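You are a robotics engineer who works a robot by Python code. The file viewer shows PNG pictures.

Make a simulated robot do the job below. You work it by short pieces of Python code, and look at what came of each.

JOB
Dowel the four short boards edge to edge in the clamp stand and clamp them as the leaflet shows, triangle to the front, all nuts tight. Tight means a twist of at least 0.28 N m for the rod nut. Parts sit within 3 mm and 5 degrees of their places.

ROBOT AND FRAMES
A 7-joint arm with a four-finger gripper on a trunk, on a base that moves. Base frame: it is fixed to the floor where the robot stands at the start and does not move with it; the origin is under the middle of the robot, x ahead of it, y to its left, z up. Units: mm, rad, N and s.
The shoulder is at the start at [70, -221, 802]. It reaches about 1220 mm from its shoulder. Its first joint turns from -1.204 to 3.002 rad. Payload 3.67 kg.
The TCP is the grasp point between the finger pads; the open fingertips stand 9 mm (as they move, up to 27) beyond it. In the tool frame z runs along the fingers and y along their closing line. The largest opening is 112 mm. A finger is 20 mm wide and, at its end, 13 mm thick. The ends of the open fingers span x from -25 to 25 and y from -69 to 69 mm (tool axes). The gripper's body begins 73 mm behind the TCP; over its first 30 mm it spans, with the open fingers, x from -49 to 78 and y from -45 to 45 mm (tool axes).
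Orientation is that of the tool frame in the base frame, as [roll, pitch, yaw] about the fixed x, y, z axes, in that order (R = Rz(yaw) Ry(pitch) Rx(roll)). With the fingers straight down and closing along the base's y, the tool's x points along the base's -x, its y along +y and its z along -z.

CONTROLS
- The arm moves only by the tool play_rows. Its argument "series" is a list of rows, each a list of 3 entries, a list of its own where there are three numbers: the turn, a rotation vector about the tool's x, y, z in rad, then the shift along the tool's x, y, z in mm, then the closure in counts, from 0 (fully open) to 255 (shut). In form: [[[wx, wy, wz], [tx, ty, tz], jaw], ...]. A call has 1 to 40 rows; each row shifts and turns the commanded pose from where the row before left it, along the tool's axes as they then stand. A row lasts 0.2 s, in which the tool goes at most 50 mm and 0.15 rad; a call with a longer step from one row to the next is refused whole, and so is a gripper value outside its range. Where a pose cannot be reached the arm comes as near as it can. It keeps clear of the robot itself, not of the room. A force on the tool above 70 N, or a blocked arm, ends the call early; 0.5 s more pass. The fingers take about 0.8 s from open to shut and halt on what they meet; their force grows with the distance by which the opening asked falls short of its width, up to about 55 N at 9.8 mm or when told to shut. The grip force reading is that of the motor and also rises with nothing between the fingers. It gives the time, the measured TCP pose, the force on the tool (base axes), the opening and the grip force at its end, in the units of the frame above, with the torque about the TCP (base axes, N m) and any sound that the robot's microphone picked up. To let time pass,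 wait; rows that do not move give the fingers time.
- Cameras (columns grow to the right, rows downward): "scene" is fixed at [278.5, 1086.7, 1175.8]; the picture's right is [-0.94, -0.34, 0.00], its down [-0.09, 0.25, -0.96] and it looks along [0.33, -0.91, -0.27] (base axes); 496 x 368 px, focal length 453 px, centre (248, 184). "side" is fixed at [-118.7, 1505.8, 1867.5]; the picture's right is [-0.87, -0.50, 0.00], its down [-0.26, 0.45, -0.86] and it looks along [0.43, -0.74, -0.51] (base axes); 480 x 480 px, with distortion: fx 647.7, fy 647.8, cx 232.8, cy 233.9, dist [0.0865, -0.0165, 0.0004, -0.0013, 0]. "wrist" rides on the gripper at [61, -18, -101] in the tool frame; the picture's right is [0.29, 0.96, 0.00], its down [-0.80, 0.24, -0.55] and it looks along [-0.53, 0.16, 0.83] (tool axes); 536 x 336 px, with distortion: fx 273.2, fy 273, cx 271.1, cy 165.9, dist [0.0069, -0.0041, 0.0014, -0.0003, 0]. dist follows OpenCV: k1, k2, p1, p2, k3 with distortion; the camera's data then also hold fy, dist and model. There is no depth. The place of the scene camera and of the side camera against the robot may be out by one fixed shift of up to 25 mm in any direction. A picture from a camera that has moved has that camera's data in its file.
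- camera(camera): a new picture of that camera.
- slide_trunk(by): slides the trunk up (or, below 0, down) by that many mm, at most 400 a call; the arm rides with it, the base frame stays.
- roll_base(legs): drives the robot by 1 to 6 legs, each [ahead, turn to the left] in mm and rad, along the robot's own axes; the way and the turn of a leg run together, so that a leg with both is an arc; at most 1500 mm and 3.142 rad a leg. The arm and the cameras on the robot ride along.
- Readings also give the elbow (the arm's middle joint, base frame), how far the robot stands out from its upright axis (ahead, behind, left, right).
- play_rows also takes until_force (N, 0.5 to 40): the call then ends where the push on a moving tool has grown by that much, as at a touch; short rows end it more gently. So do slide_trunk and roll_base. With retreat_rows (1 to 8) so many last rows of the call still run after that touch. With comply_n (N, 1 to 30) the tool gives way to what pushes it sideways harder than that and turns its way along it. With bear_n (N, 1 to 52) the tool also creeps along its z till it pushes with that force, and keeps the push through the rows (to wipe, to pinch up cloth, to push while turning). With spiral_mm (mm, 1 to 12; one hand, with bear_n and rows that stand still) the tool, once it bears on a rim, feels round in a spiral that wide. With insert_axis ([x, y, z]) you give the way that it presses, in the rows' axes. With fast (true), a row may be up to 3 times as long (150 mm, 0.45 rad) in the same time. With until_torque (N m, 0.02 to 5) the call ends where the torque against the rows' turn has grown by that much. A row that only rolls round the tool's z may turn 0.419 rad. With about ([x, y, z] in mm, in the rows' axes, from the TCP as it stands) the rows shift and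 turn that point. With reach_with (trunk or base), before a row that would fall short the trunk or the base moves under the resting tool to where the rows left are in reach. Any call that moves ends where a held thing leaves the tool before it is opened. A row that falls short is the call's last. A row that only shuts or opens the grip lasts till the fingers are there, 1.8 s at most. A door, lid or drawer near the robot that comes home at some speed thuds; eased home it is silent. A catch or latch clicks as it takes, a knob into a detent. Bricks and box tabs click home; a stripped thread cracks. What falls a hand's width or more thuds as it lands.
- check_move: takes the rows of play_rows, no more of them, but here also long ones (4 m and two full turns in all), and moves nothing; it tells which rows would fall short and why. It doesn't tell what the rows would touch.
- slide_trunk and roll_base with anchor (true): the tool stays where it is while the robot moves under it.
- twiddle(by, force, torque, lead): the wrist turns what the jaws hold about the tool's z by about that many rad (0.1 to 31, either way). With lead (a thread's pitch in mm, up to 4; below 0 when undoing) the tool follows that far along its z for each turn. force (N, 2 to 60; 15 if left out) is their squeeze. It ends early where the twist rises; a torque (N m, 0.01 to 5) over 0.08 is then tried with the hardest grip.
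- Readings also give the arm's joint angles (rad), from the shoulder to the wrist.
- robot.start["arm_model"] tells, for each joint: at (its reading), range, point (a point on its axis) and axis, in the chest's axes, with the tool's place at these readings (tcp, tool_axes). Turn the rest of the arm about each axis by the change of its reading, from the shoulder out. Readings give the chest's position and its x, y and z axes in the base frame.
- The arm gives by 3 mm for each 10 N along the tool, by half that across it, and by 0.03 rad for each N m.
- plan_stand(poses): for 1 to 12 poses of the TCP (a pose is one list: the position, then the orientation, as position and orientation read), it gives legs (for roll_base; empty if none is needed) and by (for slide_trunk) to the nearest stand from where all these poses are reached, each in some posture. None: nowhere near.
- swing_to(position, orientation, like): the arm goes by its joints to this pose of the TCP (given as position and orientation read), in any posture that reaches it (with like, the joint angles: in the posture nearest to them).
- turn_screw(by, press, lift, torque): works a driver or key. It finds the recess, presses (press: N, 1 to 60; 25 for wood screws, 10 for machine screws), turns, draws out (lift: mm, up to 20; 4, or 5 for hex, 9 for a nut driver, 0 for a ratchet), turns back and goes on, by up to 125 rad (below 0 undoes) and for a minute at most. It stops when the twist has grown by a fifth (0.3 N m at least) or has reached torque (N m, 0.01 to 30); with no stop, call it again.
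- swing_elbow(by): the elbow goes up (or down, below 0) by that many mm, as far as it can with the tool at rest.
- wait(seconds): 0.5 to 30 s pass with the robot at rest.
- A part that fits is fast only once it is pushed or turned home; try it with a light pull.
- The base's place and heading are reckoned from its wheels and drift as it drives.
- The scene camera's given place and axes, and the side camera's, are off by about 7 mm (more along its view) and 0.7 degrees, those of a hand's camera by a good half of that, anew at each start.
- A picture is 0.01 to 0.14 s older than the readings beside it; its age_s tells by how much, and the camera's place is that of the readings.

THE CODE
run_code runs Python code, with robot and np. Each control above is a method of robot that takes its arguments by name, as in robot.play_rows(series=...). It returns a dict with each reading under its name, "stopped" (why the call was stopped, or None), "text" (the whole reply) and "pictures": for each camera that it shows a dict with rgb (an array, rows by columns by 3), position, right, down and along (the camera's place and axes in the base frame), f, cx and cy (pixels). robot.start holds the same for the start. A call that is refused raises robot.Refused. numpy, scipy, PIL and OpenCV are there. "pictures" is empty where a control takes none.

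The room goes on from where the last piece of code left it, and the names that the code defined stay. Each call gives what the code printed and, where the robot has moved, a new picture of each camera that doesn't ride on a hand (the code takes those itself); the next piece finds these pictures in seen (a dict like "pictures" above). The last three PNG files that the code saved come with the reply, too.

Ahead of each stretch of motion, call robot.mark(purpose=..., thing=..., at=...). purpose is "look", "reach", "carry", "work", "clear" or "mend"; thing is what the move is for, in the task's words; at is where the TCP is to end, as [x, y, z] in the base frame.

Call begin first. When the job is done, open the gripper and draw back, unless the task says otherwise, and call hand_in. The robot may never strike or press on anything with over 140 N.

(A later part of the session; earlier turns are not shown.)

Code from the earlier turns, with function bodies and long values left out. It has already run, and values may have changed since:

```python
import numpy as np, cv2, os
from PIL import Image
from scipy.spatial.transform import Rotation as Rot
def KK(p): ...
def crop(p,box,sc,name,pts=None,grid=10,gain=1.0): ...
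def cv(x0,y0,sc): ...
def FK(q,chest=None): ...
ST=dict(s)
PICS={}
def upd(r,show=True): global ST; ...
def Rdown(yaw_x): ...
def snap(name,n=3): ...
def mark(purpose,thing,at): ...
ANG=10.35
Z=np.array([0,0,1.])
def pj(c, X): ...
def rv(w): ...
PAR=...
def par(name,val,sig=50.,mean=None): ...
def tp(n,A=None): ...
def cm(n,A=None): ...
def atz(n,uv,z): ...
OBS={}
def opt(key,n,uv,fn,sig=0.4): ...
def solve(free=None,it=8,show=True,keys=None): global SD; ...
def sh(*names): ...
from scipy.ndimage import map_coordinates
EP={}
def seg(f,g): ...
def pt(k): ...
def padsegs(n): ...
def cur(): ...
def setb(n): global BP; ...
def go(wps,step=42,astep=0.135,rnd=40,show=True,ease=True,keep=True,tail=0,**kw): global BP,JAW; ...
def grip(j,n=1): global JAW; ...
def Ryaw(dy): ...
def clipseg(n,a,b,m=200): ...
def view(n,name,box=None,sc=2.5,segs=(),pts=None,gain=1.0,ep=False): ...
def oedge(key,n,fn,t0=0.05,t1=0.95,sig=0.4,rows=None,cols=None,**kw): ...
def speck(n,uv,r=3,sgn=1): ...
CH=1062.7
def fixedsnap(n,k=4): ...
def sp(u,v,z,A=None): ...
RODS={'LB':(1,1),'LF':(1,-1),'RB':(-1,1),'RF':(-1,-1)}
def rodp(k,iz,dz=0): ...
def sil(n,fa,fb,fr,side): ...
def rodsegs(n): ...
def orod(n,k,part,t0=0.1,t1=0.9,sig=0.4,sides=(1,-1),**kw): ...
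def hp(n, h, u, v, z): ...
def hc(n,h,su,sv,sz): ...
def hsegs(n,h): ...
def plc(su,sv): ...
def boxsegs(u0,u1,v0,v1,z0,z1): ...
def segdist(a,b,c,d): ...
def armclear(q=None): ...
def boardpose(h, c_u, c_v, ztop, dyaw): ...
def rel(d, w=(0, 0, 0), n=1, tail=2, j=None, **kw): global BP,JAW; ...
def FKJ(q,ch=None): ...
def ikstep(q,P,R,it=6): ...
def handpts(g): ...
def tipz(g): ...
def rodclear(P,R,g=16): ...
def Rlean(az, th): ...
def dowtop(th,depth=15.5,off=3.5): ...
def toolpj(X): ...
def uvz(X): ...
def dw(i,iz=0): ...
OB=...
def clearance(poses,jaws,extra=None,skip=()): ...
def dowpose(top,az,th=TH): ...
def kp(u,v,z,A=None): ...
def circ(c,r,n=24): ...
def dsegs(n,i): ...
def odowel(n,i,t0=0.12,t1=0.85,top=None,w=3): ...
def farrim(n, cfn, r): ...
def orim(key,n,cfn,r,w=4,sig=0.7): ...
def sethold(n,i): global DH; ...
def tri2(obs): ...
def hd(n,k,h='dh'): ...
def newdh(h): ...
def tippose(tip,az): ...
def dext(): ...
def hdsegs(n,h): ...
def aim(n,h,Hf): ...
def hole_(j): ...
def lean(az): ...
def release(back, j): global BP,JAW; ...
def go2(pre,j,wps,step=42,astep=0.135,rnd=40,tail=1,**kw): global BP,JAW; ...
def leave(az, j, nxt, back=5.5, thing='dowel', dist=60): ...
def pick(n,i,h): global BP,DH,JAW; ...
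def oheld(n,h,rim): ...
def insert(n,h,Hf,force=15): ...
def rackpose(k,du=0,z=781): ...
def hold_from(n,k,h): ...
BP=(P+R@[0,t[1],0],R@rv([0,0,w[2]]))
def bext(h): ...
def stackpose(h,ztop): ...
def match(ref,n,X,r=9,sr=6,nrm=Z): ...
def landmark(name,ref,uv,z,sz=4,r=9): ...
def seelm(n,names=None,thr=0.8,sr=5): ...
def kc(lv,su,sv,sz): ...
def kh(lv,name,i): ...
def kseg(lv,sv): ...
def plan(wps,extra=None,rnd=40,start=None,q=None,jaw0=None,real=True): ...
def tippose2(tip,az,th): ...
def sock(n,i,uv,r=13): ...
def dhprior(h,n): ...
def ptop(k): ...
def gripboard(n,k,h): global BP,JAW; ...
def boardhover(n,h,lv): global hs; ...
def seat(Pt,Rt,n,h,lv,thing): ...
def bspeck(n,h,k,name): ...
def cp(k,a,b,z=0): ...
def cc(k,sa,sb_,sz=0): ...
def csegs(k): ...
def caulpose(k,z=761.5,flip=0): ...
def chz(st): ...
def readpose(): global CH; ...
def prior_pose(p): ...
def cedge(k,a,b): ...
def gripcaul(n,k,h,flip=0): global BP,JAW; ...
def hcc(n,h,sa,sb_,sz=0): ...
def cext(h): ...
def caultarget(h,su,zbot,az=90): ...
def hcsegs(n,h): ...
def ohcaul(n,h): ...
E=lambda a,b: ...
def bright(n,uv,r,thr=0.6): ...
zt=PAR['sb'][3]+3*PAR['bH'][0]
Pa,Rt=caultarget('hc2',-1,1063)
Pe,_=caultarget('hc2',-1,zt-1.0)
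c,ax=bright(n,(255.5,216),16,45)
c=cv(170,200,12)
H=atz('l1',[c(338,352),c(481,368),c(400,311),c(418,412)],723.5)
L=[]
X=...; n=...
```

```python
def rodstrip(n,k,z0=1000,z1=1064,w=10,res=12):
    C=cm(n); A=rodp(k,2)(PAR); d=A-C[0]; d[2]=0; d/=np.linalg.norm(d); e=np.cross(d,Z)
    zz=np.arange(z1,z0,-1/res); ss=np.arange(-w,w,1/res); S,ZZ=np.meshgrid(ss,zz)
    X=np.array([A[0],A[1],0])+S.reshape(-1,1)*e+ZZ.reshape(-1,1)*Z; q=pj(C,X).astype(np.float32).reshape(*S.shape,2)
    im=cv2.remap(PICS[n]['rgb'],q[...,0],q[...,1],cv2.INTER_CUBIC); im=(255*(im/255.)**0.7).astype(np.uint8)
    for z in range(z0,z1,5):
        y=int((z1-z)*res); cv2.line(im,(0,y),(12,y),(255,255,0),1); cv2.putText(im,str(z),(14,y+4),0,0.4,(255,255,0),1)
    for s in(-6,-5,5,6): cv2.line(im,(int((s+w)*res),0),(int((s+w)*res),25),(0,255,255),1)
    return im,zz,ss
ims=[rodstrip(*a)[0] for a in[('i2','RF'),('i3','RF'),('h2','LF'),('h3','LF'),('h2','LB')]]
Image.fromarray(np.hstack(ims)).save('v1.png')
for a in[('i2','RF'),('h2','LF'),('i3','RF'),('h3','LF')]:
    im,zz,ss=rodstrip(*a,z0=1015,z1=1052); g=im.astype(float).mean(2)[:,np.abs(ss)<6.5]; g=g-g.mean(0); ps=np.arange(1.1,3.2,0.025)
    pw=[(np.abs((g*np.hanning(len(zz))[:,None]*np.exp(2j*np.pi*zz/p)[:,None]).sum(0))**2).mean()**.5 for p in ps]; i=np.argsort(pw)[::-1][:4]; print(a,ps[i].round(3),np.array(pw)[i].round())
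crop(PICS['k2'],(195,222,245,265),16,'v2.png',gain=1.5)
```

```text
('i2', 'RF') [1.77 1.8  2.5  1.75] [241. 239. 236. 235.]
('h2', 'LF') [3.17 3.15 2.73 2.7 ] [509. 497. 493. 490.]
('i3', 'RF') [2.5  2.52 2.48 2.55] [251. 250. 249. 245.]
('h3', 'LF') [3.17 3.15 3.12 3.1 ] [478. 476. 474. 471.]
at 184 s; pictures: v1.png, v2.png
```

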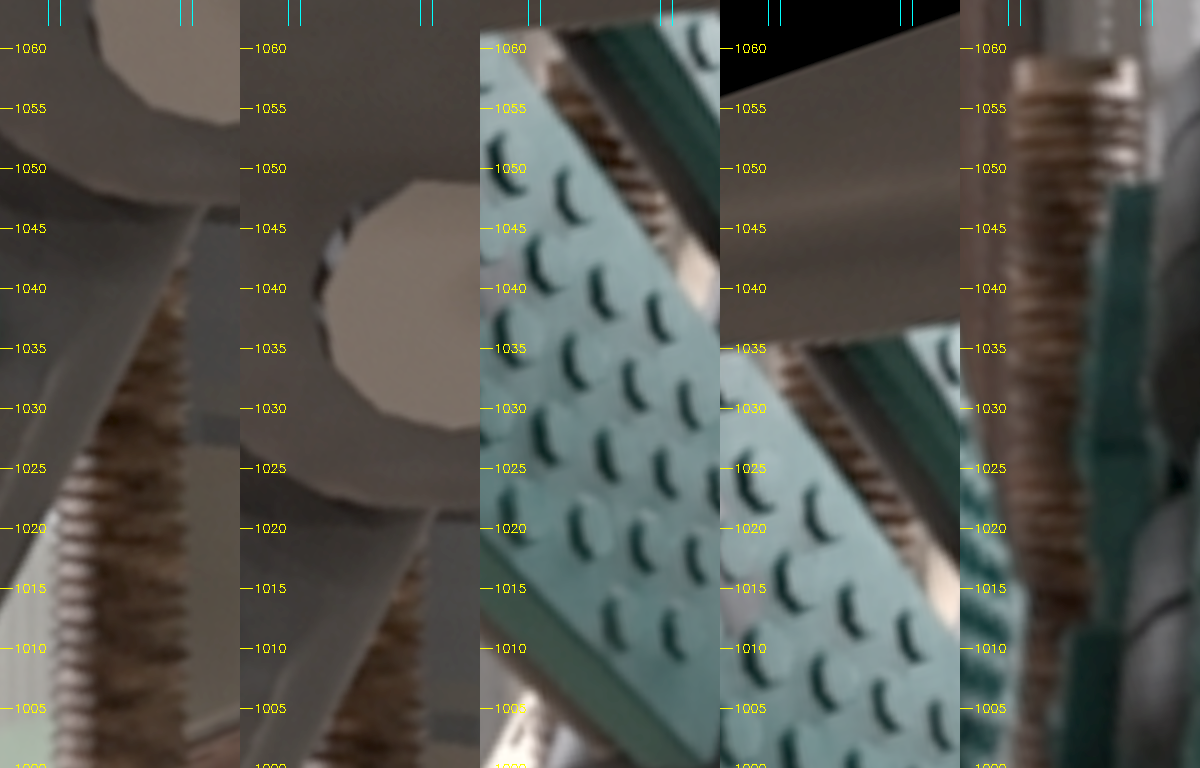

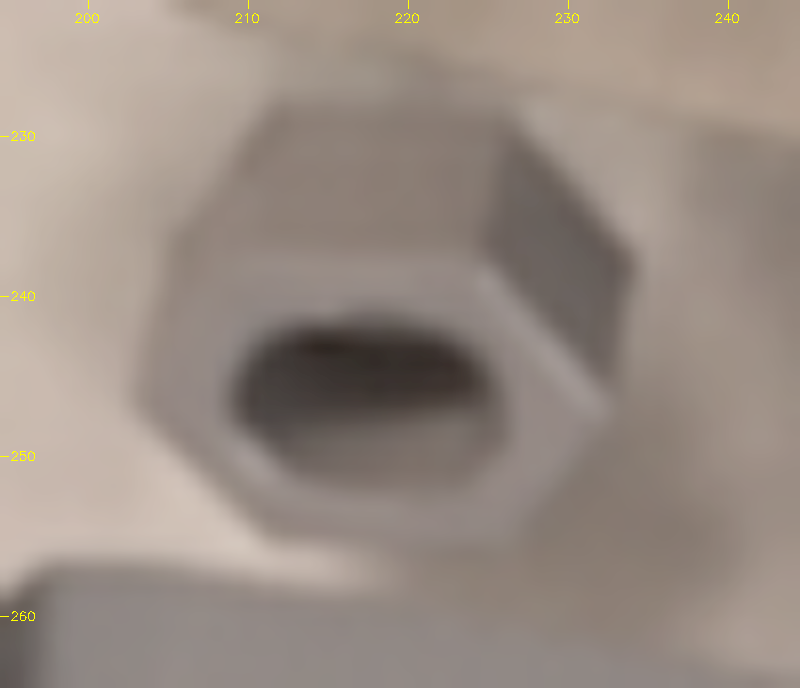

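```python
ZT=719.7
par('wd',[15.2,3.3,6.75],[.4,.6,.2]); par('nd',[9.4,10.0,6.0],[.5,.8,.4])
def wp(k,a,b,z=0,dim='wd'):
    def f(A):
        c=A[k]; e=np.array([np.cos(c[2]*1e-3),np.sin(c[2]*1e-3),0]); n_=np.cross(e,Z); aa,bb,zz=[x(A) if callable(x) else x for x in(a,b,z)]
        return np.array([c[0],c[1],ZT+A[dim][1]+zz])+aa*e+bb*n_
    return f
SQ=[(1,1),(1,-1),(-1,-1),(-1,1)]
def wc(k,i,sz=0): sa,sb_=SQ[i%4]; return wp(k,lambda A:sa*A['wd'][0],lambda A:sb_*A['wd'][0],lambda A:-sz*A['wd'][1])
def wsegs(k): return [(wc(k,i)(PAR),wc(k,i+1)(PAR)) for i in range(4)]+[(wc(k,i)(PAR),wc(k,i,1)(PAR)) for i in range(4)]+circ(wp(k,0,0)(PAR),PAR['wd'][2])
def nc(k,i,sz=0): 
    a=np.radians(60*i); return wp(k,lambda A:np.cos(a)*A['nd'][0]/.866,lambda A:np.sin(a)*A['nd'][0]/.866,lambda A:-sz*A['nd'][1],'nd')
def nsegs(k): return [(nc(k,i,s)(PAR),nc(k,i+1,s)(PAR)) for i in range(6) for s in(0,1)]+[(nc(k,i)(PAR),nc(k,i,1)(PAR)) for i in range(6)]+circ(wp(k,0,0,0,'nd')(PAR),PAR['nd'][2])
par('WD',[921.1,-514.5,np.radians(165.4)*1e3],[5,5,200])
c=cv(170,200,12)
for j,xy in enumerate([(330,197),(627,320),(481,515),(198,393)]):
    u=c(*xy); i=np.argmin([np.linalg.norm(pj(cm('l1'),wc('WD',i)(PAR))[0]-u) for i in range(4)]); opt('WDl1%d'%j,'l1',u,wc('WD',i),0.6)
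solve(free=['WD']); sh('WD')
# rod tops
for k in RODS: par('t'+k,rodp(k,2)(PAR),[.6,.6,.4])
c=cv(260,45,10); opt('tRFl4','l4',c(431,448),pt('tRF'),0.7); c=cv(215,165,10); opt('tRBl4','l4',c(409,514),pt('tRB'),0.4)
c=cv(215,45,5); opt('tLFk4','k4',c(431,237),pt('tLF'),0.7); opt('tLBk4','k4',c(202,862),pt('tLB'),0.4)
solve(free=['t'+k for k in RODS]); print({k:uvz(PAR['t'+k]) for k in RODS})
# seated cauls: pose of top-face centre, axes like the tool at az=90
RK=Rdown(90-ANG+90)
for k,n,h in(('kR','l4','hc2'),('kL','k4','hc1')):
    P,R=tp(n); par(k,np.r_[hp(n,h,0,0,0)(PAR),Rot.from_matrix(RK.T@R@rv(PAR[h][3:])).as_rotvec()*1e3*[0,0,1]],[.5,.5,.2,1,3,8]); print(k,uvz(PAR[k][:3]),PAR[k][3:])
def kq(k,sa,sb_,sz=0): return lambda A:A[k][:3]+RK@rv(A[k][3:])@np.array([sa*A['cd'][1],sb_*A['cd'][2],sz*A['cd'][3]])
def kqsegs(k): return [(kq(k,*SQ[i])(PAR),kq(k,*SQ[(i+1)%4])(PAR)) for i in range(4)]+[(kq(k,*s)(PAR),kq(k,*s,1)(PAR)) for s in SQ]
def wpose(k,dz=0,q=0,g=31): c=PAR[k]; return np.array([c[0],c[1],ZT+tipz(g)+dz]),Rdown(np.degrees(c[2]*1e-3)+90*q)
OB['caulR']=(-153,-107,-55,55,1007,1043)
_,_,pts=FK(ST['joint angles'],[0.1,0,CH]); print(np.array(pts), CH)
P0,R0=cur(); Pw,Rw=wpose('WD',45)
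wps=[(P0+Z*50,R0,122),(sp(-260,150,1100),Rw,140),(Pw+Z*170,Rw,150),(Pw,Rw,160)]
plan(wps,jaw0=122)
```

```text
WD [ 921.62 -514.49 2886.23] +- [ 0.5   0.34 18.41]
{'LB': array([ 129.81,   29.86, 1058.88]), 'LF': array([ 129.61,  -30.61, 1058.85]), 'RB': array([-130.48,   29.94, 1058.83]), 'RF': array([-130.38,  -30.37, 1058.82])}
kR [-130.69    0.03 1043.1 ] [0.   0.   1.15]
kL [ 129.27    0.35 1042.9 ] [ 0.  -0.  -1.2]
[[  70.   -136.1  1059.85]
 [  70.   -221.4  1059.85]
 [ 153.2  -346.65 1101.32]
 [ 376.39 -617.47 1204.63]
 [ 502.53 -526.81 1233.02]
 [ 716.77 -283.34 1270.23]
 [ 716.79 -283.44 1215.23]] 1059.75
clear {'stack': (31.5, 0), 'caulR': (0.0, 0), 'RB': (0.0, 0), 'RF': (1.3, 0)} of 39
arm 221 margins [0.89 1.22 1.17 0.73 0.95 0.23 0.32] end [ 1.66  0.82  1.28  1.05  1.74  1.41 -2.68]
every row is in reach
at 184 s; pictures: scene, side
```

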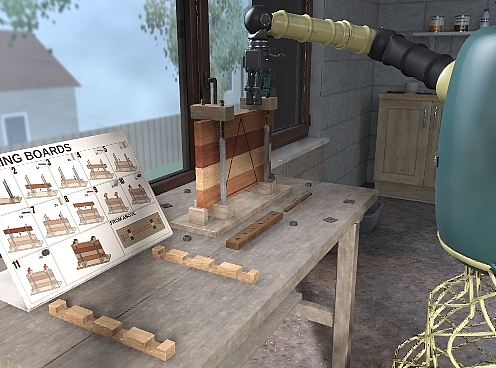

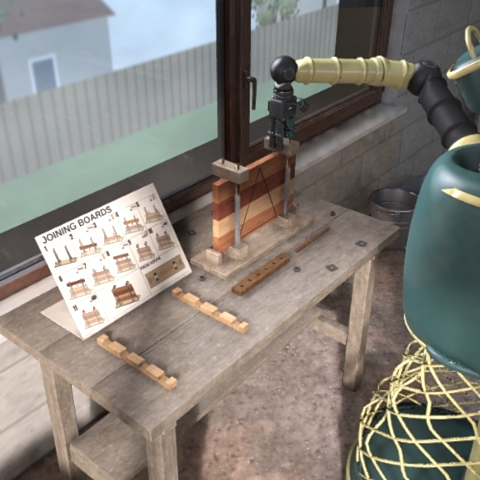

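```python
setb('l4'); P0,R0=cur()
mark('clear','caul',P0+Z*60)
wps=[(P0+Z*62,R0,122),(sp(-260,150,1090),Rw,140),(Pw+Z*170,Rw,150),(Pw,Rw,160)]
r=robot.play_rows(series=release(0.8,122)); upd(r); JAW=122
mark('reach','square washer',wpose('WD')[0])
go(wps,tail=1)
snap('m1'); fixedsnap('m1'); n='m1'
view(n,'v1.png',segs=wsegs('WD'))
print(ST['trunk travel left (down, up)'])
```

```text
t 185.0 P [717.7, -284.5, 1047.5] O [-3.141, -0.002, 2.963] F [-0.7, 0.0, 0.1] M [-0.01, 0.01, 0.0] open 58.5 0.1 
  q [2.032, 0.934, 1.374, 1.792, 1.874, 1.684, -2.114] elb [373.7, -614.5, 1205.0] chest 1060.2 stop None ["joints allow a turn about the tool's z of: [5.236, -0.873]"]
t 188.8 P [924.1, -514.3, 791.0] O [3.141, 0.001, 2.889] F [0.4, -0.8, 0.1] M [0.01, 0.0, 0.0] open 41.2 0.1 
  q [1.67, 0.819, 1.274, 1.051, 1.742, 1.412, -2.679] elb [451.3, -577.3, 1081.9] chest 1055.3 stop None ["joints allow a turn about the tool's z of: [5.76, -0.175]"]
  err [ 1.46 -0.14  0.87] [-0.29 -0.33  1.88] rows 17
[-507.0, 333.0]
at 189 s; pictures: scene, side, v1.png
```

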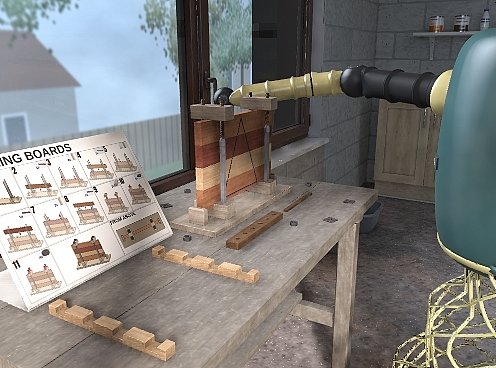

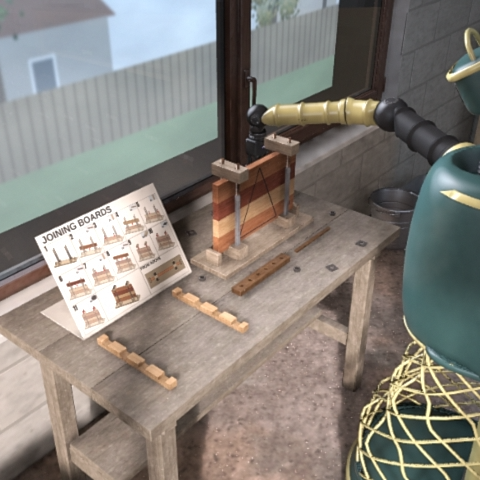

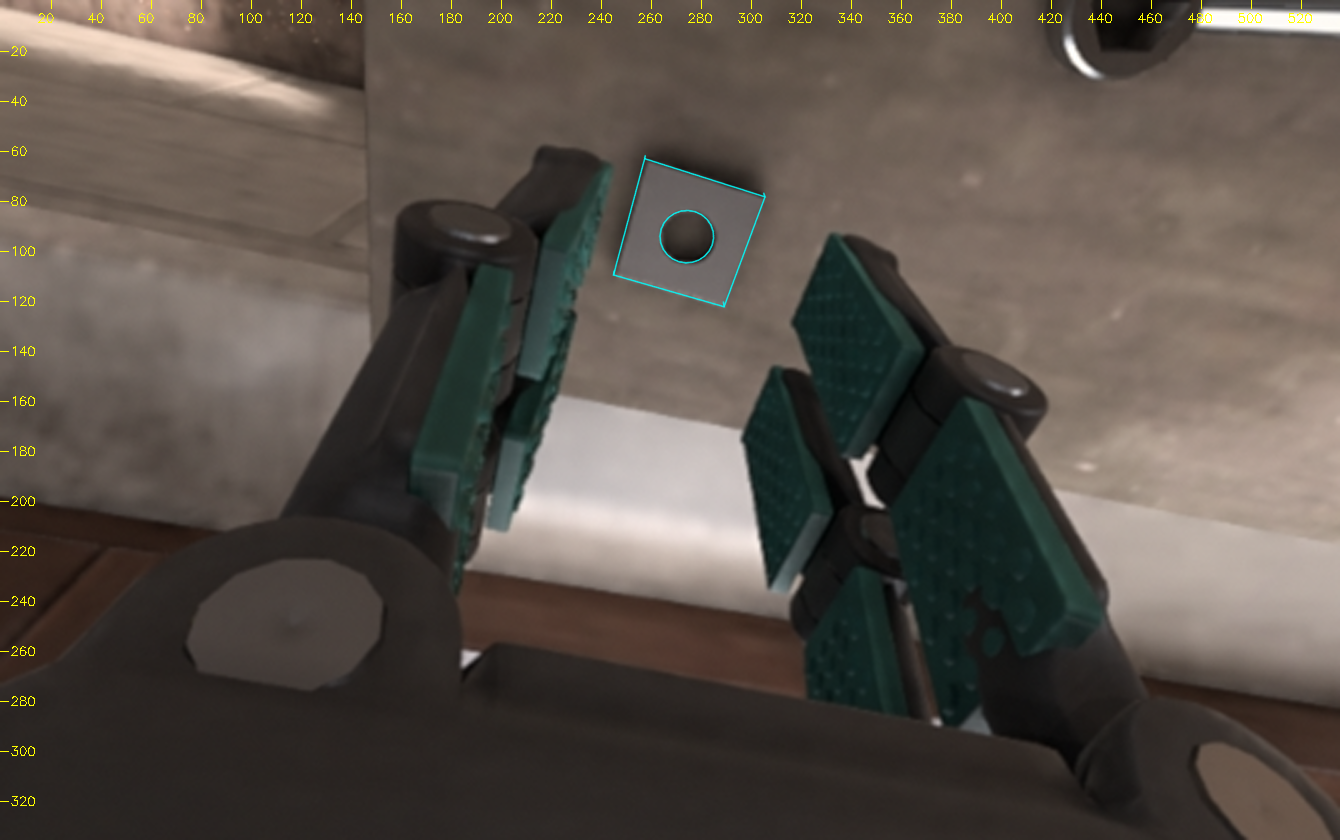

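```python
def ring(n,cfn,r,w=3.0,sgn=0,arc=None,nrm=None):
    # find a level circle's edge; returns the pixel of its centre, the radius and the scatter
    C=cm(n); X0=cfn(PAR).copy(); im=PICS[n]['rgb'].astype(float); h,wd_=im.shape[:2]
    for _ in range(2):
        pts=[];ww=[]
        for a in (np.linspace(0,2*np.pi,48,endpoint=False) if arc is None else np.radians(np.linspace(*arc,36))):
            d=np.array([np.cos(a),np.sin(a),0]); q0,q1=pj(C,np.array([X0+r*d,X0+(r+.1)*d])); t=(q1-q0)/np.linalg.norm(q1-q0)
            ss=np.arange(-w-1,w+1.01,.25); q=q0+ss[:,None]*t
            if q.min()<1 or q[:,0].max()>wd_-2 or q[:,1].max()>h-2: continue
            pr=np.stack([map_coordinates(im[...,c],[q[:,1],q[:,0]],order=1) for c in range(3)],1); g=pr[8:]-pr[:-8]
            g=np.linalg.norm(g,axis=1) if sgn==0 else sgn*g.sum(1)/1.73
            i=np.argmax(g)
            if i in(0,len(g)-1) or g[i]<5: continue
            lo=max(0,i-4);hi=min(len(g),i+5); k=np.maximum(g[lo:hi]-.7*g[i],0); pts.append(q0+t*(ss[4:-4][lo:hi]*k).sum()/k.sum()); ww.append(min(g[i],30))
        pts=np.array(pts); Y=atz(n,pts,X0[2])[:,:2]; ww=np.array(ww)
        from scipy.optimize import least_squares
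        s=least_squares(lambda p:np.r_[(np.linalg.norm(Y-p[:2],axis=1)-p[2])*np.sqrt(ww/30),(p[2]-r)*(0.3 if arc is None else 2)],[X0[0],X0[1],r],loss='cauchy',f_scale=.15)
        X0[:2]=s.x[:2]; r=s.x[2]; w=min(w,2.0)
    EP.setdefault(n,{})['ring%d'%len(EP.get(n,{}))]=pts
    return pj(C,X0)[0],r,float(np.median(np.abs(s.fun))),len(pts)
def owash(n,k,w=3,es=range(4),hole=True):
    for i in es: oedge('%s%se%d'%(k,n,i),n,seg(wc(k,i),wc(k,i+1)),0.12,0.88,w=w)
    if hole:
        u,r,s,m=ring(n,wp(k,0,0),PAR['wd'][2],w); print('hole',u-pj(cm(n),wp(k,0,0)(PAR))[0],round(r,2),round(s,2),m); opt(k+n+'h',n,u,wp(k,0,0),0.4)
n='m1'; owash(n,'WD'); solve(free=['WD','p_m1','wd']); sh('WD','p_m1','wd'); print(tp(n)[0])
view(n,'v1.png',box=(235,50,320,135),sc=10,segs=wsegs('WD'),ep=True,gain=1.4)
```

```text
hole [0.69 0.31] 6.83 0.06 48
WD [ 921.84 -514.42 2884.17] +- [0.58 0.3  9.54]
p_m1 [-0.12 -0.24  0.13  0.02  0.17  0.01] +- [0.46 0.31 0.57 1.29 1.29 1.3 ]
wd [15.    3.15  6.75] +- [0.1  0.52 0.2 ]
[ 923.52 -515.22  791.7 ]
at 189 s; pictures: v1.png
```

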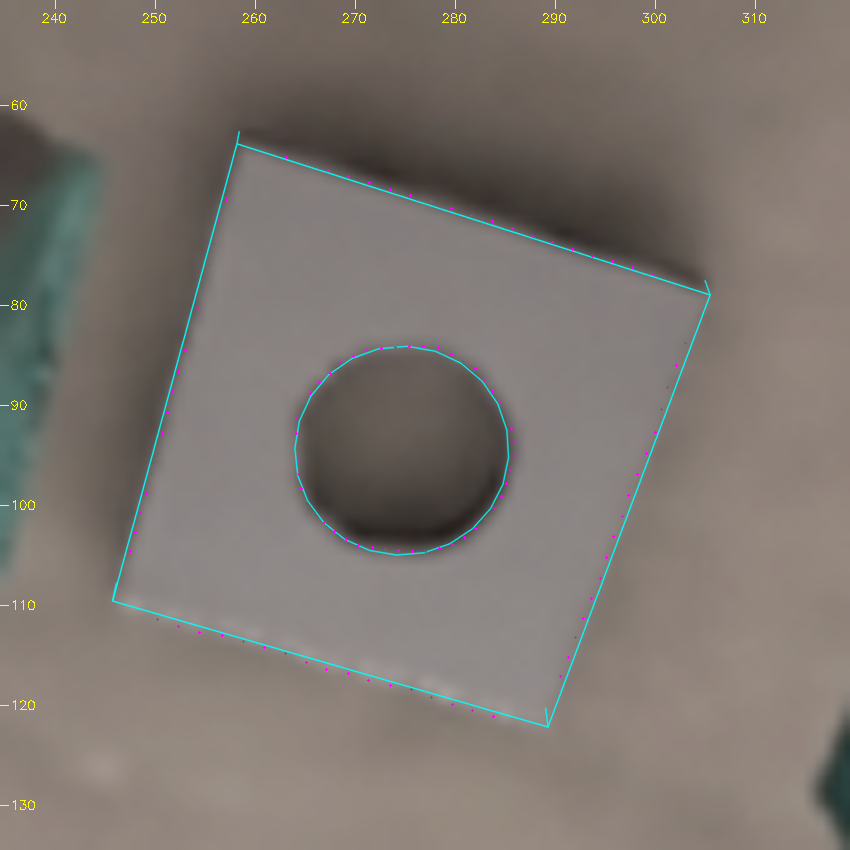

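```python
setb('m1'); P,R=wpose('WD',0,g=41)
mark('reach','square washer',P)
go([(P+Z*6,R,163)],step=25)
r=go([(P-Z*2.5,R,163)],step=1.7,ease=False,until_force=3)
snap('m2'); n='m2'; print(tp(n)[0],P)
view(n,'v1.png',box=(180,40,400,260),sc=4,segs=wsegs('WD'))
```

```text
t 189.9 P [921.0, -512.0, 750.0] O [3.14, -0.002, 2.879] F [0.2, 0.6, 0.4] M [0.01, -0.01, -0.03] open 41.2 0.1 
  q [1.628, 0.813, 1.264, 1.049, 1.74, 1.363, -2.667] elb [455.1, -575.1, 1067.0] chest 1055.3 stop None ["joints allow a turn about the tool's z of: [5.76, -0.349]"]
  err [-1.04  2.64  0.78] [ 0.94  1.26 -5.11] rows 3
t 191.3 P [922.0, -514.2, 746.2] O [3.14, 0.0, 2.879] F [-0.9, 1.1, 1.5] M [-0.07, -0.02, -0.01] open 41.2 0.0 
  q [1.623, 0.81, 1.264, 1.04, 1.74, 1.358, -2.674] elb [455.9, -574.5, 1065.7] chest 1055.3 stop stopped in row 5: the force on the tool changed by as much as was asked; the commanded pose now lies on the row's line, as far along as the tool got ["joints allow a turn about the tool's z of: [5.76, -0.175]", "stopped in row 5: the force on the tool changed by as much as was asked; the commanded pose now lies on the row's line, as far along as the tool got"]
  err [0.24 0.64 4.17] [ 0.37 -0.59 -4.45] rows 6
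[ 922.18 -514.38  747.36] [ 921.84 -514.42  745.66]
at 191 s; pictures: scene, side, v1.png
```

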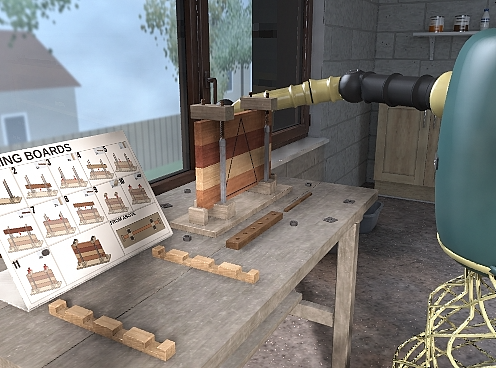

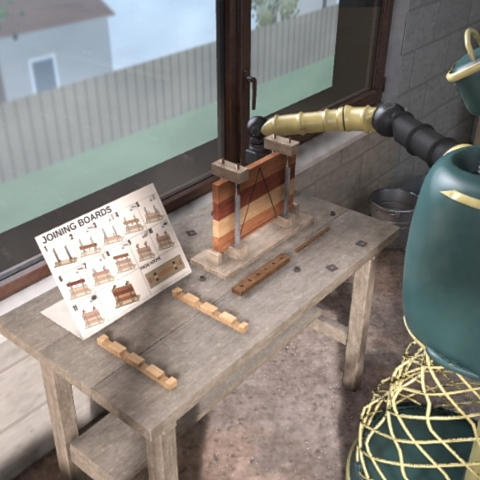

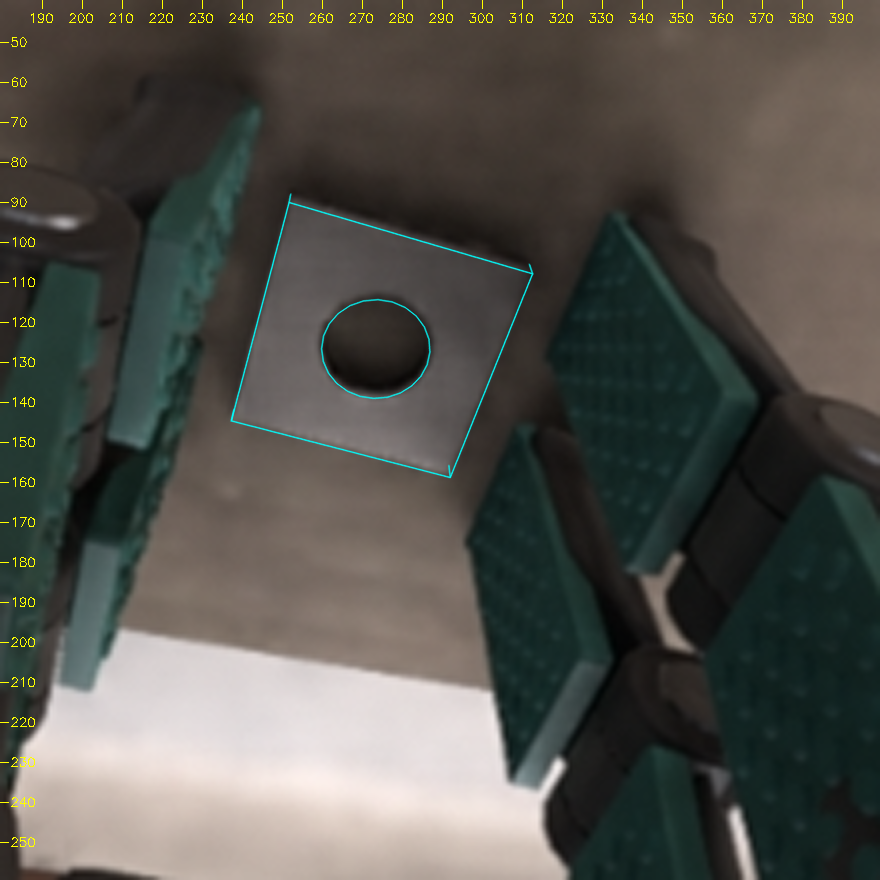

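```python
n='m2'; owash(n,'WD'); solve(free=['WD','p_m1','p_m2','wd']); sh('WD','p_m2','wd'); P,R=tp(n); print(P)
def gripwash(n,k,h,q=0,up=0.6):
    global JAW,BP
    P,R=tp(n); t=R.T@(wp(k,0,0)(PAR)-P); w=Rot.from_matrix(R.T@wpose(k,q=q)[1]).as_rotvec()*1e3; print('washer in tool',t,w)
    par(h,[t[0],0,t[2]+up,0,w[1],0],[.6,.3,.5,8,8,6])
    r=robot.play_rows(series=[[[0,0,0],[0,0,-up],178],[[0,0,0],[0,0,0],255]]); upd(r); JAW=255; BP=(P+Z*up,R)
def hwc(n,h,i,sz=0): sa,sb_=SQ[i%4]; return hp(n,h,lambda A:sa*A['wd'][0],lambda A:sb_*A['wd'][0],lambda A:-sz*A['wd'][1])
def hwsegs(n,h): return [(hwc(n,h,i)(PAR),hwc(n,h,i+1)(PAR)) for i in range(4)]+circ(hp(n,h,0,0,0)(PAR),PAR['wd'][2])
def ohwash(n,h,es=(0,2),w=3):
    for i in es: oedge('%s%se%d'%(h,n,i),n,seg(hwc(n,h,i),hwc(n,h,i+1)),0.15,0.85,w=w)
    u,r,s,m=ring(n,hp(n,h,0,0,0),PAR['wd'][2],w); print('hole',u-pj(cm(n),hp(n,h,0,0,0)(PAR))[0],round(r,2),round(s,2),m); opt(h+n+'h',n,u,hp(n,h,0,0,0),0.4)
def wtarget(h,k,zbot,az=90):
    H=PAR[h]; Rb=Rdown(90-ANG+az+np.degrees(PAR['st'][2]*1e-3)); R=Rb@rv(H[3:]).T; T=PAR['t'+k]
    return np.array([T[0],T[1],zbot+PAR['wd'][1]])-R@H[:3],R
gripwash('m2','WD','hwD')
snap('m3'); view('m3','v1.png',box=(180,40,400,260),sc=4,segs=hwsegs('m3','hwD'),gain=1.3)
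P0,R0=cur(); Pt,Rt=wtarget('hwD','RB',1070)
wps=[(P0+Z*150,R0),(sp(-260,170,1085),Rt),(Pt+Z*14+sp(-40,30,0)-sp(0,0,0),Rt),(Pt+Z*8,Rt),(Pt,Rt)]
plan(wps)
```

```text
hole [ 0.12 -1.12] 6.92 0.05 48
WD [ 921.65 -514.42 2883.86] +- [0.49 0.27 6.55]
p_m2 [ 0.29 -0.05  0.23  0.1   0.14  0.01] +- [0.38 0.28 0.48 1.3  1.3  1.29]
wd [14.97  3.21  6.75] +- [0.08 0.5  0.2 ]
[ 922.47 -514.43  747.59]
washer in tool [ 0.8  -0.21 24.68] [ 0.09  0.3  -3.88]
t 192.3 P [921.7, -513.8, 746.5] O [3.141, -0.002, 2.889] F [0.2, -0.4, -0.1] M [0.0, 0.03, 0.04] open 29.8 54.4 
  q [1.623, 0.812, 1.264, 1.042, 1.742, 1.36, -2.681] elb [454.6, -576.3, 1062.2] chest 1055.3 stop None ["joints allow a turn about the tool's z of: [5.76, -0.175]"]
clear {'table': (16.1, 0), 'caulR': (28.5, 36), 'RB': (14.0, 36), 'RF': (33.8, 36)} of 37
arm 246 margins [0.88 1.21 1.18 0.85 0.95 0.23 0.33] end [ 2.08  0.88  1.38  1.66  1.91  1.74 -2.18]
every row is in reach
at 192 s; pictures: scene, side, v1.png
```

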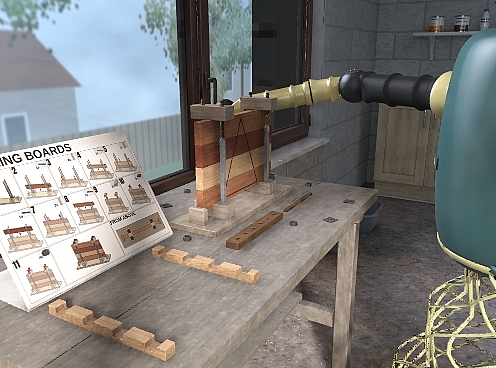

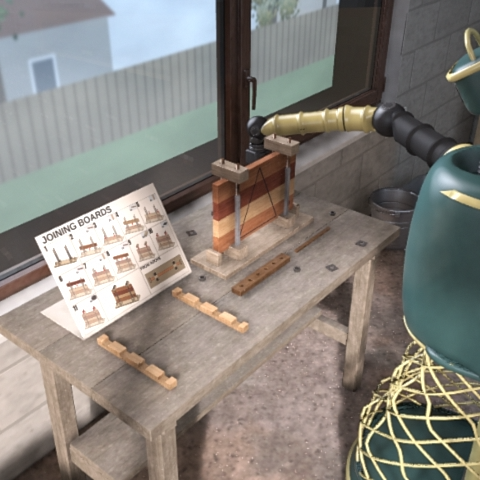

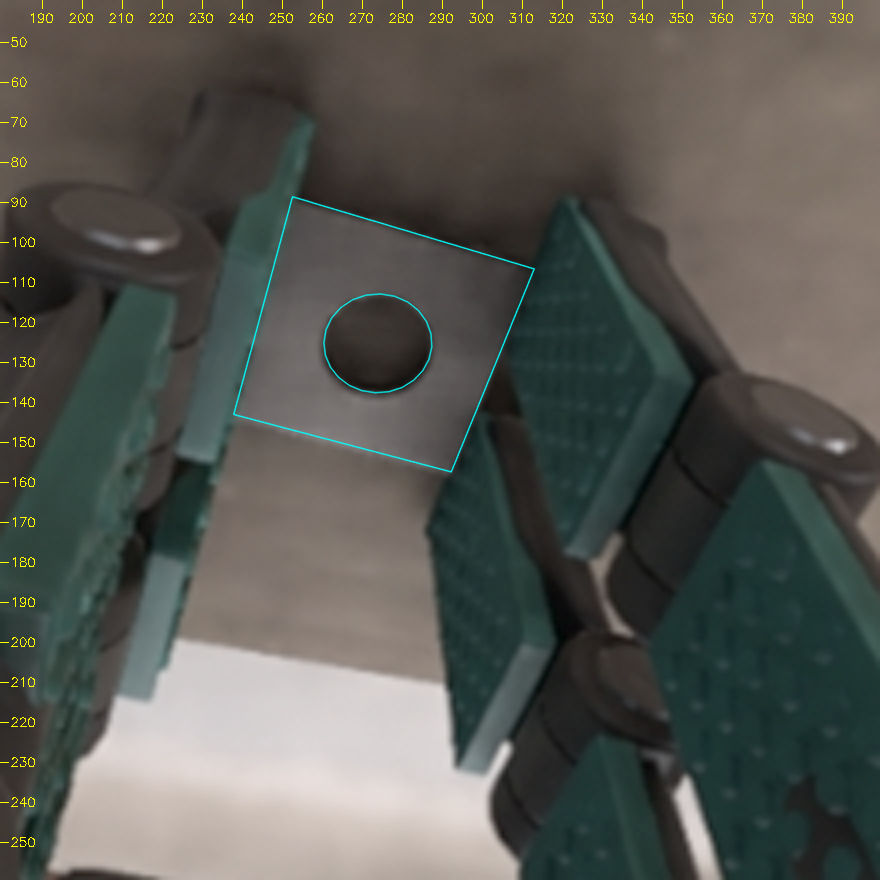

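```python
mark('carry','square washer',wtarget('hwD','RB',1043.1)[0])
go(wps,tail=1)
snap('m4'); fixedsnap('m4'); n='m4'
view(n,'v1.png',segs=hwsegs(n,'hwD')+kqsegs('kR')+[kseg(3,1)(PAR),kseg(3,-1)(PAR)]+circ(PAR['tRF'],5)+circ(PAR['tRB'],5))
```

```text
t 196.0 P [742.5, -290.8, 1099.2] O [-3.141, 0.002, 2.962] F [0.3, 0.3, 0.0] M [0.03, -0.01, 0.02] open 29.8 54.5 
  q [2.089, 0.881, 1.363, 1.674, 1.913, 1.73, -2.176] elb [384.9, -600.1, 1231.1] chest 1059.6 stop None ["joints allow a turn about the tool's z of: [5.76, -0.873]"]
  err [-2.29 -0.15  1.24] [-0.45 -2.6   1.74] rows 17
at 196 s; pictures: scene, side, v1.png
```

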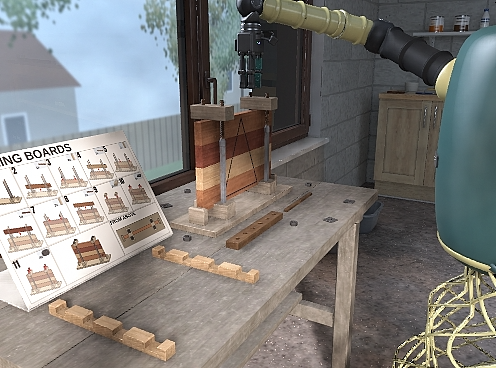

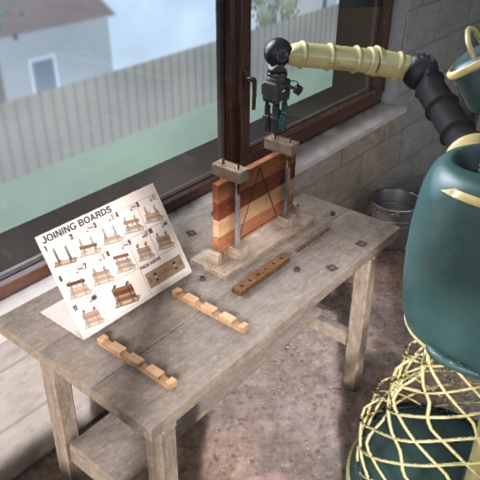

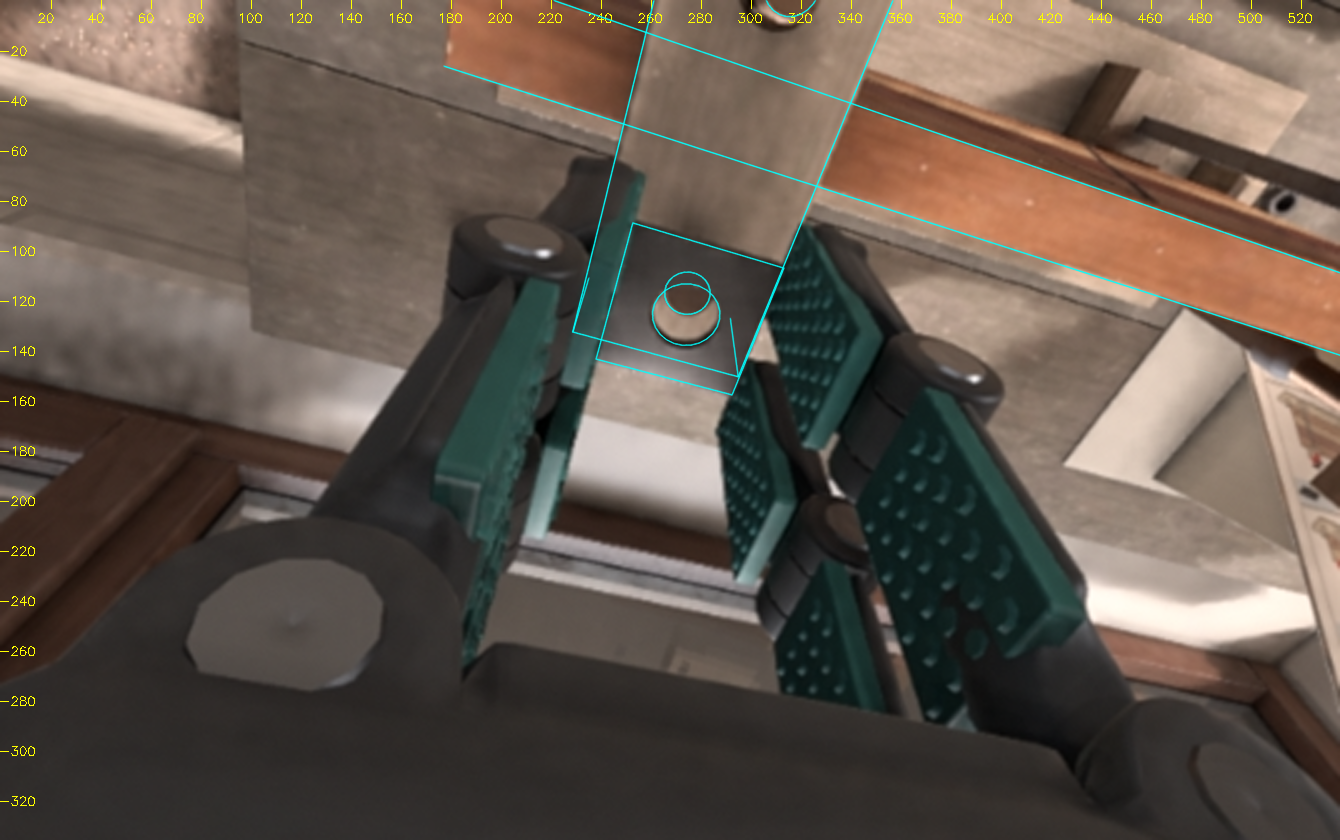

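```python
n='m4'
ohwash(n,'hwD',es=(3,1)); 
print([ (i,pj(cm(n),np.array([hwc(n,'hwD',i)(PAR),hwc(n,'hwD',i+1)(PAR)])).round()) for i in range(4)])
oedge(n+'e1',n,kseg(3,1),0.02,0.98,cols=(182,244),w=4); oedge(n+'e1b',n,kseg(3,1),0.02,0.98,cols=(332,530),w=4)
oedge(n+'e2',n,kseg(3,-1),0.02,0.98,cols=(226,255),w=4); oedge(n+'e2b',n,kseg(3,-1),0.02,0.98,cols=(346,530),w=4)
oedge(n+'e3',n,seg(kc(3,-1,1,0),kc(3,-1,-1,0)),0.1,0.9,w=4)
oedge(n+'k1',n,seg(kq('kR',1,1),kq('kR',-1,1)),0.02,0.98,rows=(4,85),w=4); oedge(n+'k2',n,seg(kq('kR',1,-1),kq('kR',-1,-1)),0.02,0.98,rows=(4,58),w=4)
solve(free=['p_m4','hwD','kR']); sh('p_m4','hwD','kR')
P,R=tp(n); Pt,Rt=wtarget('hwD','RB',1070); print(P,Pt,uvz(P)-uvz(Pt),Rot.from_matrix(R@Rt.T).as_rotvec()*1e3, uvz(PAR['kR'][:3]))
view(n,'v1.png',box=(170,0,370,170),sc=6,segs=hwsegs(n,'hwD')+kqsegs('kR')+[kseg(3,1)(PAR),kseg(3,-1)(PAR)]+circ(PAR['tRF'],5)+circ(PAR['tRB'],5),ep=True,gain=1.3)
```

```text
hole [-0.16 -1.52] 6.37 0.08 45
[(0, array([[313., 107.],
       [253.,  89.]])), (1, array([[253.,  89.],
       [238., 143.]])), (2, array([[238., 143.],
       [292., 157.]])), (3, array([[292., 157.],
       [313., 107.]]))]
p_m4 [ 0.   -0.31  0.69 -0.05  0.08 -0.3 ] +- [0.15 0.2  0.4  1.25 1.27 0.76]
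hwD [ 1.25  0.26 25.9   1.51  0.26  0.1 ] +- [0.26 0.1  0.39 7.87 7.96 5.51]
kR [ 715.18 -284.68 1043.08    0.01   -0.36   -6.96] +- [0.49 0.22 0.19 1.   2.99 5.98]
[ 743.54 -291.22 1099.84] [ 745.75 -290.75 1099.11] [-0.86 -2.09  0.73] [-2.29 -1.72  1.01] [-130.31    0.02 1043.08]
at 196 s; pictures: v1.png
```

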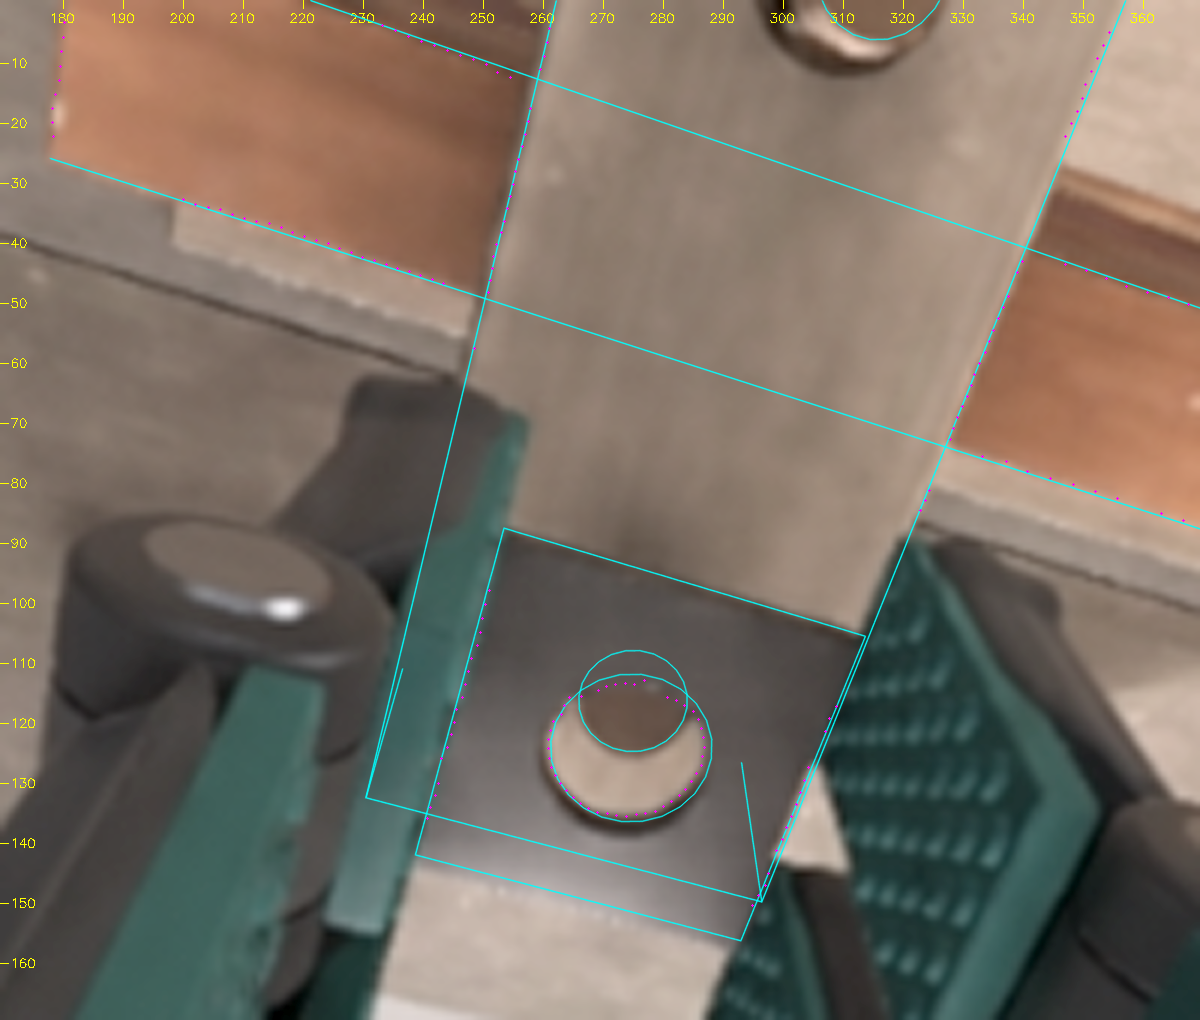

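```python
for k in['hwDm4h','hwDm4e1','hwDm4e3']: OBS.pop(k,None)
ohwash('m3','hwD',es=(0,2))
for i in(0,2): oedge('hwDm4e%d'%i,'m4',seg(hwc('m4','hwD',i),hwc('m4','hwD',i+1)),0.15,0.85,w=3)
u,r_,s_,m_=ring('m4',pt('tRB'),5,2,arc=(-90,70)); print(u-pj(cm('m4'),PAR['tRB'])[0],r_,s_,m_)
solve(free=['p_m4','hwD','kR']); sh('p_m4','hwD')
P,R=tp('m4'); Pt,Rt=wtarget('hwD','RB',1070); print(uvz(P)-uvz(Pt),Rot.from_matrix(R@Rt.T).as_rotvec()*1e3)
view(n,'v1.png',box=(225,75,325,170),sc=9,segs=hwsegs(n,'hwD')+circ(PAR['tRB'],5),gain=1.3)
```

```text
hole [-0.92  1.83] 6.97 0.05 48
[0.19 0.94] 5.004140215592459 0.03753181795639904 36
  res hwDm4e0 (np.float64(1.81), np.float64(0.11))
p_m4 [ 0.   -0.31  0.69 -0.05  0.08 -0.3 ] +- [0.15 0.2  0.4  1.25 1.27 0.76]
hwD [ 0.92 -0.05 24.7  -0.33 -8.11  0.23] +- [0.18 0.17 0.39 7.63 6.94 5.27]
[-1.21 -1.96  1.94] [ -1.98 -10.29   0.89]
at 196 s; pictures: v1.png
```

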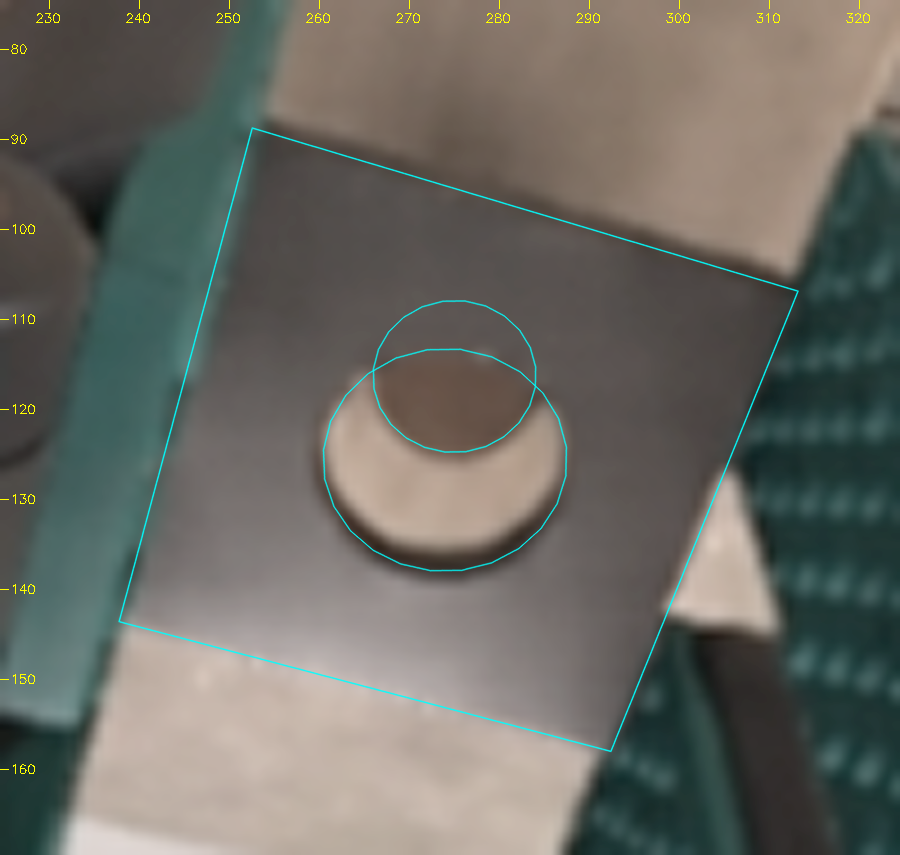

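```python
oedge('hwDm4e0','m4',seg(hwc('m4','hwD',0,1),hwc('m4','hwD',1,1)),0.15,0.85,w=3)
opt('tRBm4','m4',u,pt('tRB'),0.4)
solve(free=['p_m4','hwD','kR','tRB','p_l4']); sh('p_m4','hwD'); print(uvz(PAR['tRB']))
P,R=tp('m4'); Pt,Rt=wtarget('hwD','RB',1070); print(uvz(P)-uvz(Pt),Rot.from_matrix(R@Rt.T).as_rotvec()*1e3)
setb('m4'); Pa,Rt=wtarget('hwD','RB',1063); Pe,_=wtarget('hwD','RB',1043.1+0.3)
r=go([(Pa,Rt),(Pe,Rt)],step=3.5,rnd=0,until_force=3)
print(uvz(readpose()[0]),uvz(Pe))
snap('m5'); n='m5'
view(n,'v1.png',box=(170,0,370,170),sc=6,segs=hwsegs(n,'hwD')+kqsegs('kR')+circ(PAR['tRB'],5),gain=1.3)
```

```text
p_m4 [-0.02 -0.34  0.57 -0.06 -0.08 -0.36] +- [0.14 0.18 0.37 1.23 1.26 0.76]
hwD [ 0.63 -0.02 24.99 -0.33 -1.92  0.32] +- [0.17 0.17 0.38 7.61 6.96 5.14]
[-130.28   30.27 1058.8 ]
[-1.41 -1.87  1.53] [-0.88 -4.35  0.74]
t 197.8 P [745.5, -290.2, 1085.2] O [-3.138, -0.006, 2.961] F [-0.9, -0.3, -0.2] M [-0.03, -0.04, 0.02] open 29.8 54.5 
  q [2.079, 0.88, 1.353, 1.679, 1.909, 1.719, -2.173] elb [389.4, -598.0, 1227.2] chest 1059.6 stop stopped in row 7: the force on the tool changed by as much as was asked; the commanded pose now lies on the row's line, as far along as the tool got ["joints allow a turn about the tool's z of: [5.76, -0.873]", "stopped in row 7: the force on the tool changed by as much as was asked; the commanded pose now lies on the row's line, as far along as the tool got"]
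  err [-0.43  0.58 14.5 ] [-2.64  3.28  0.34] rows 11
[-129.76   30.42 1086.09] [-130.26   30.95 1071.59]
at 198 s; pictures: scene, side, v1.png
```

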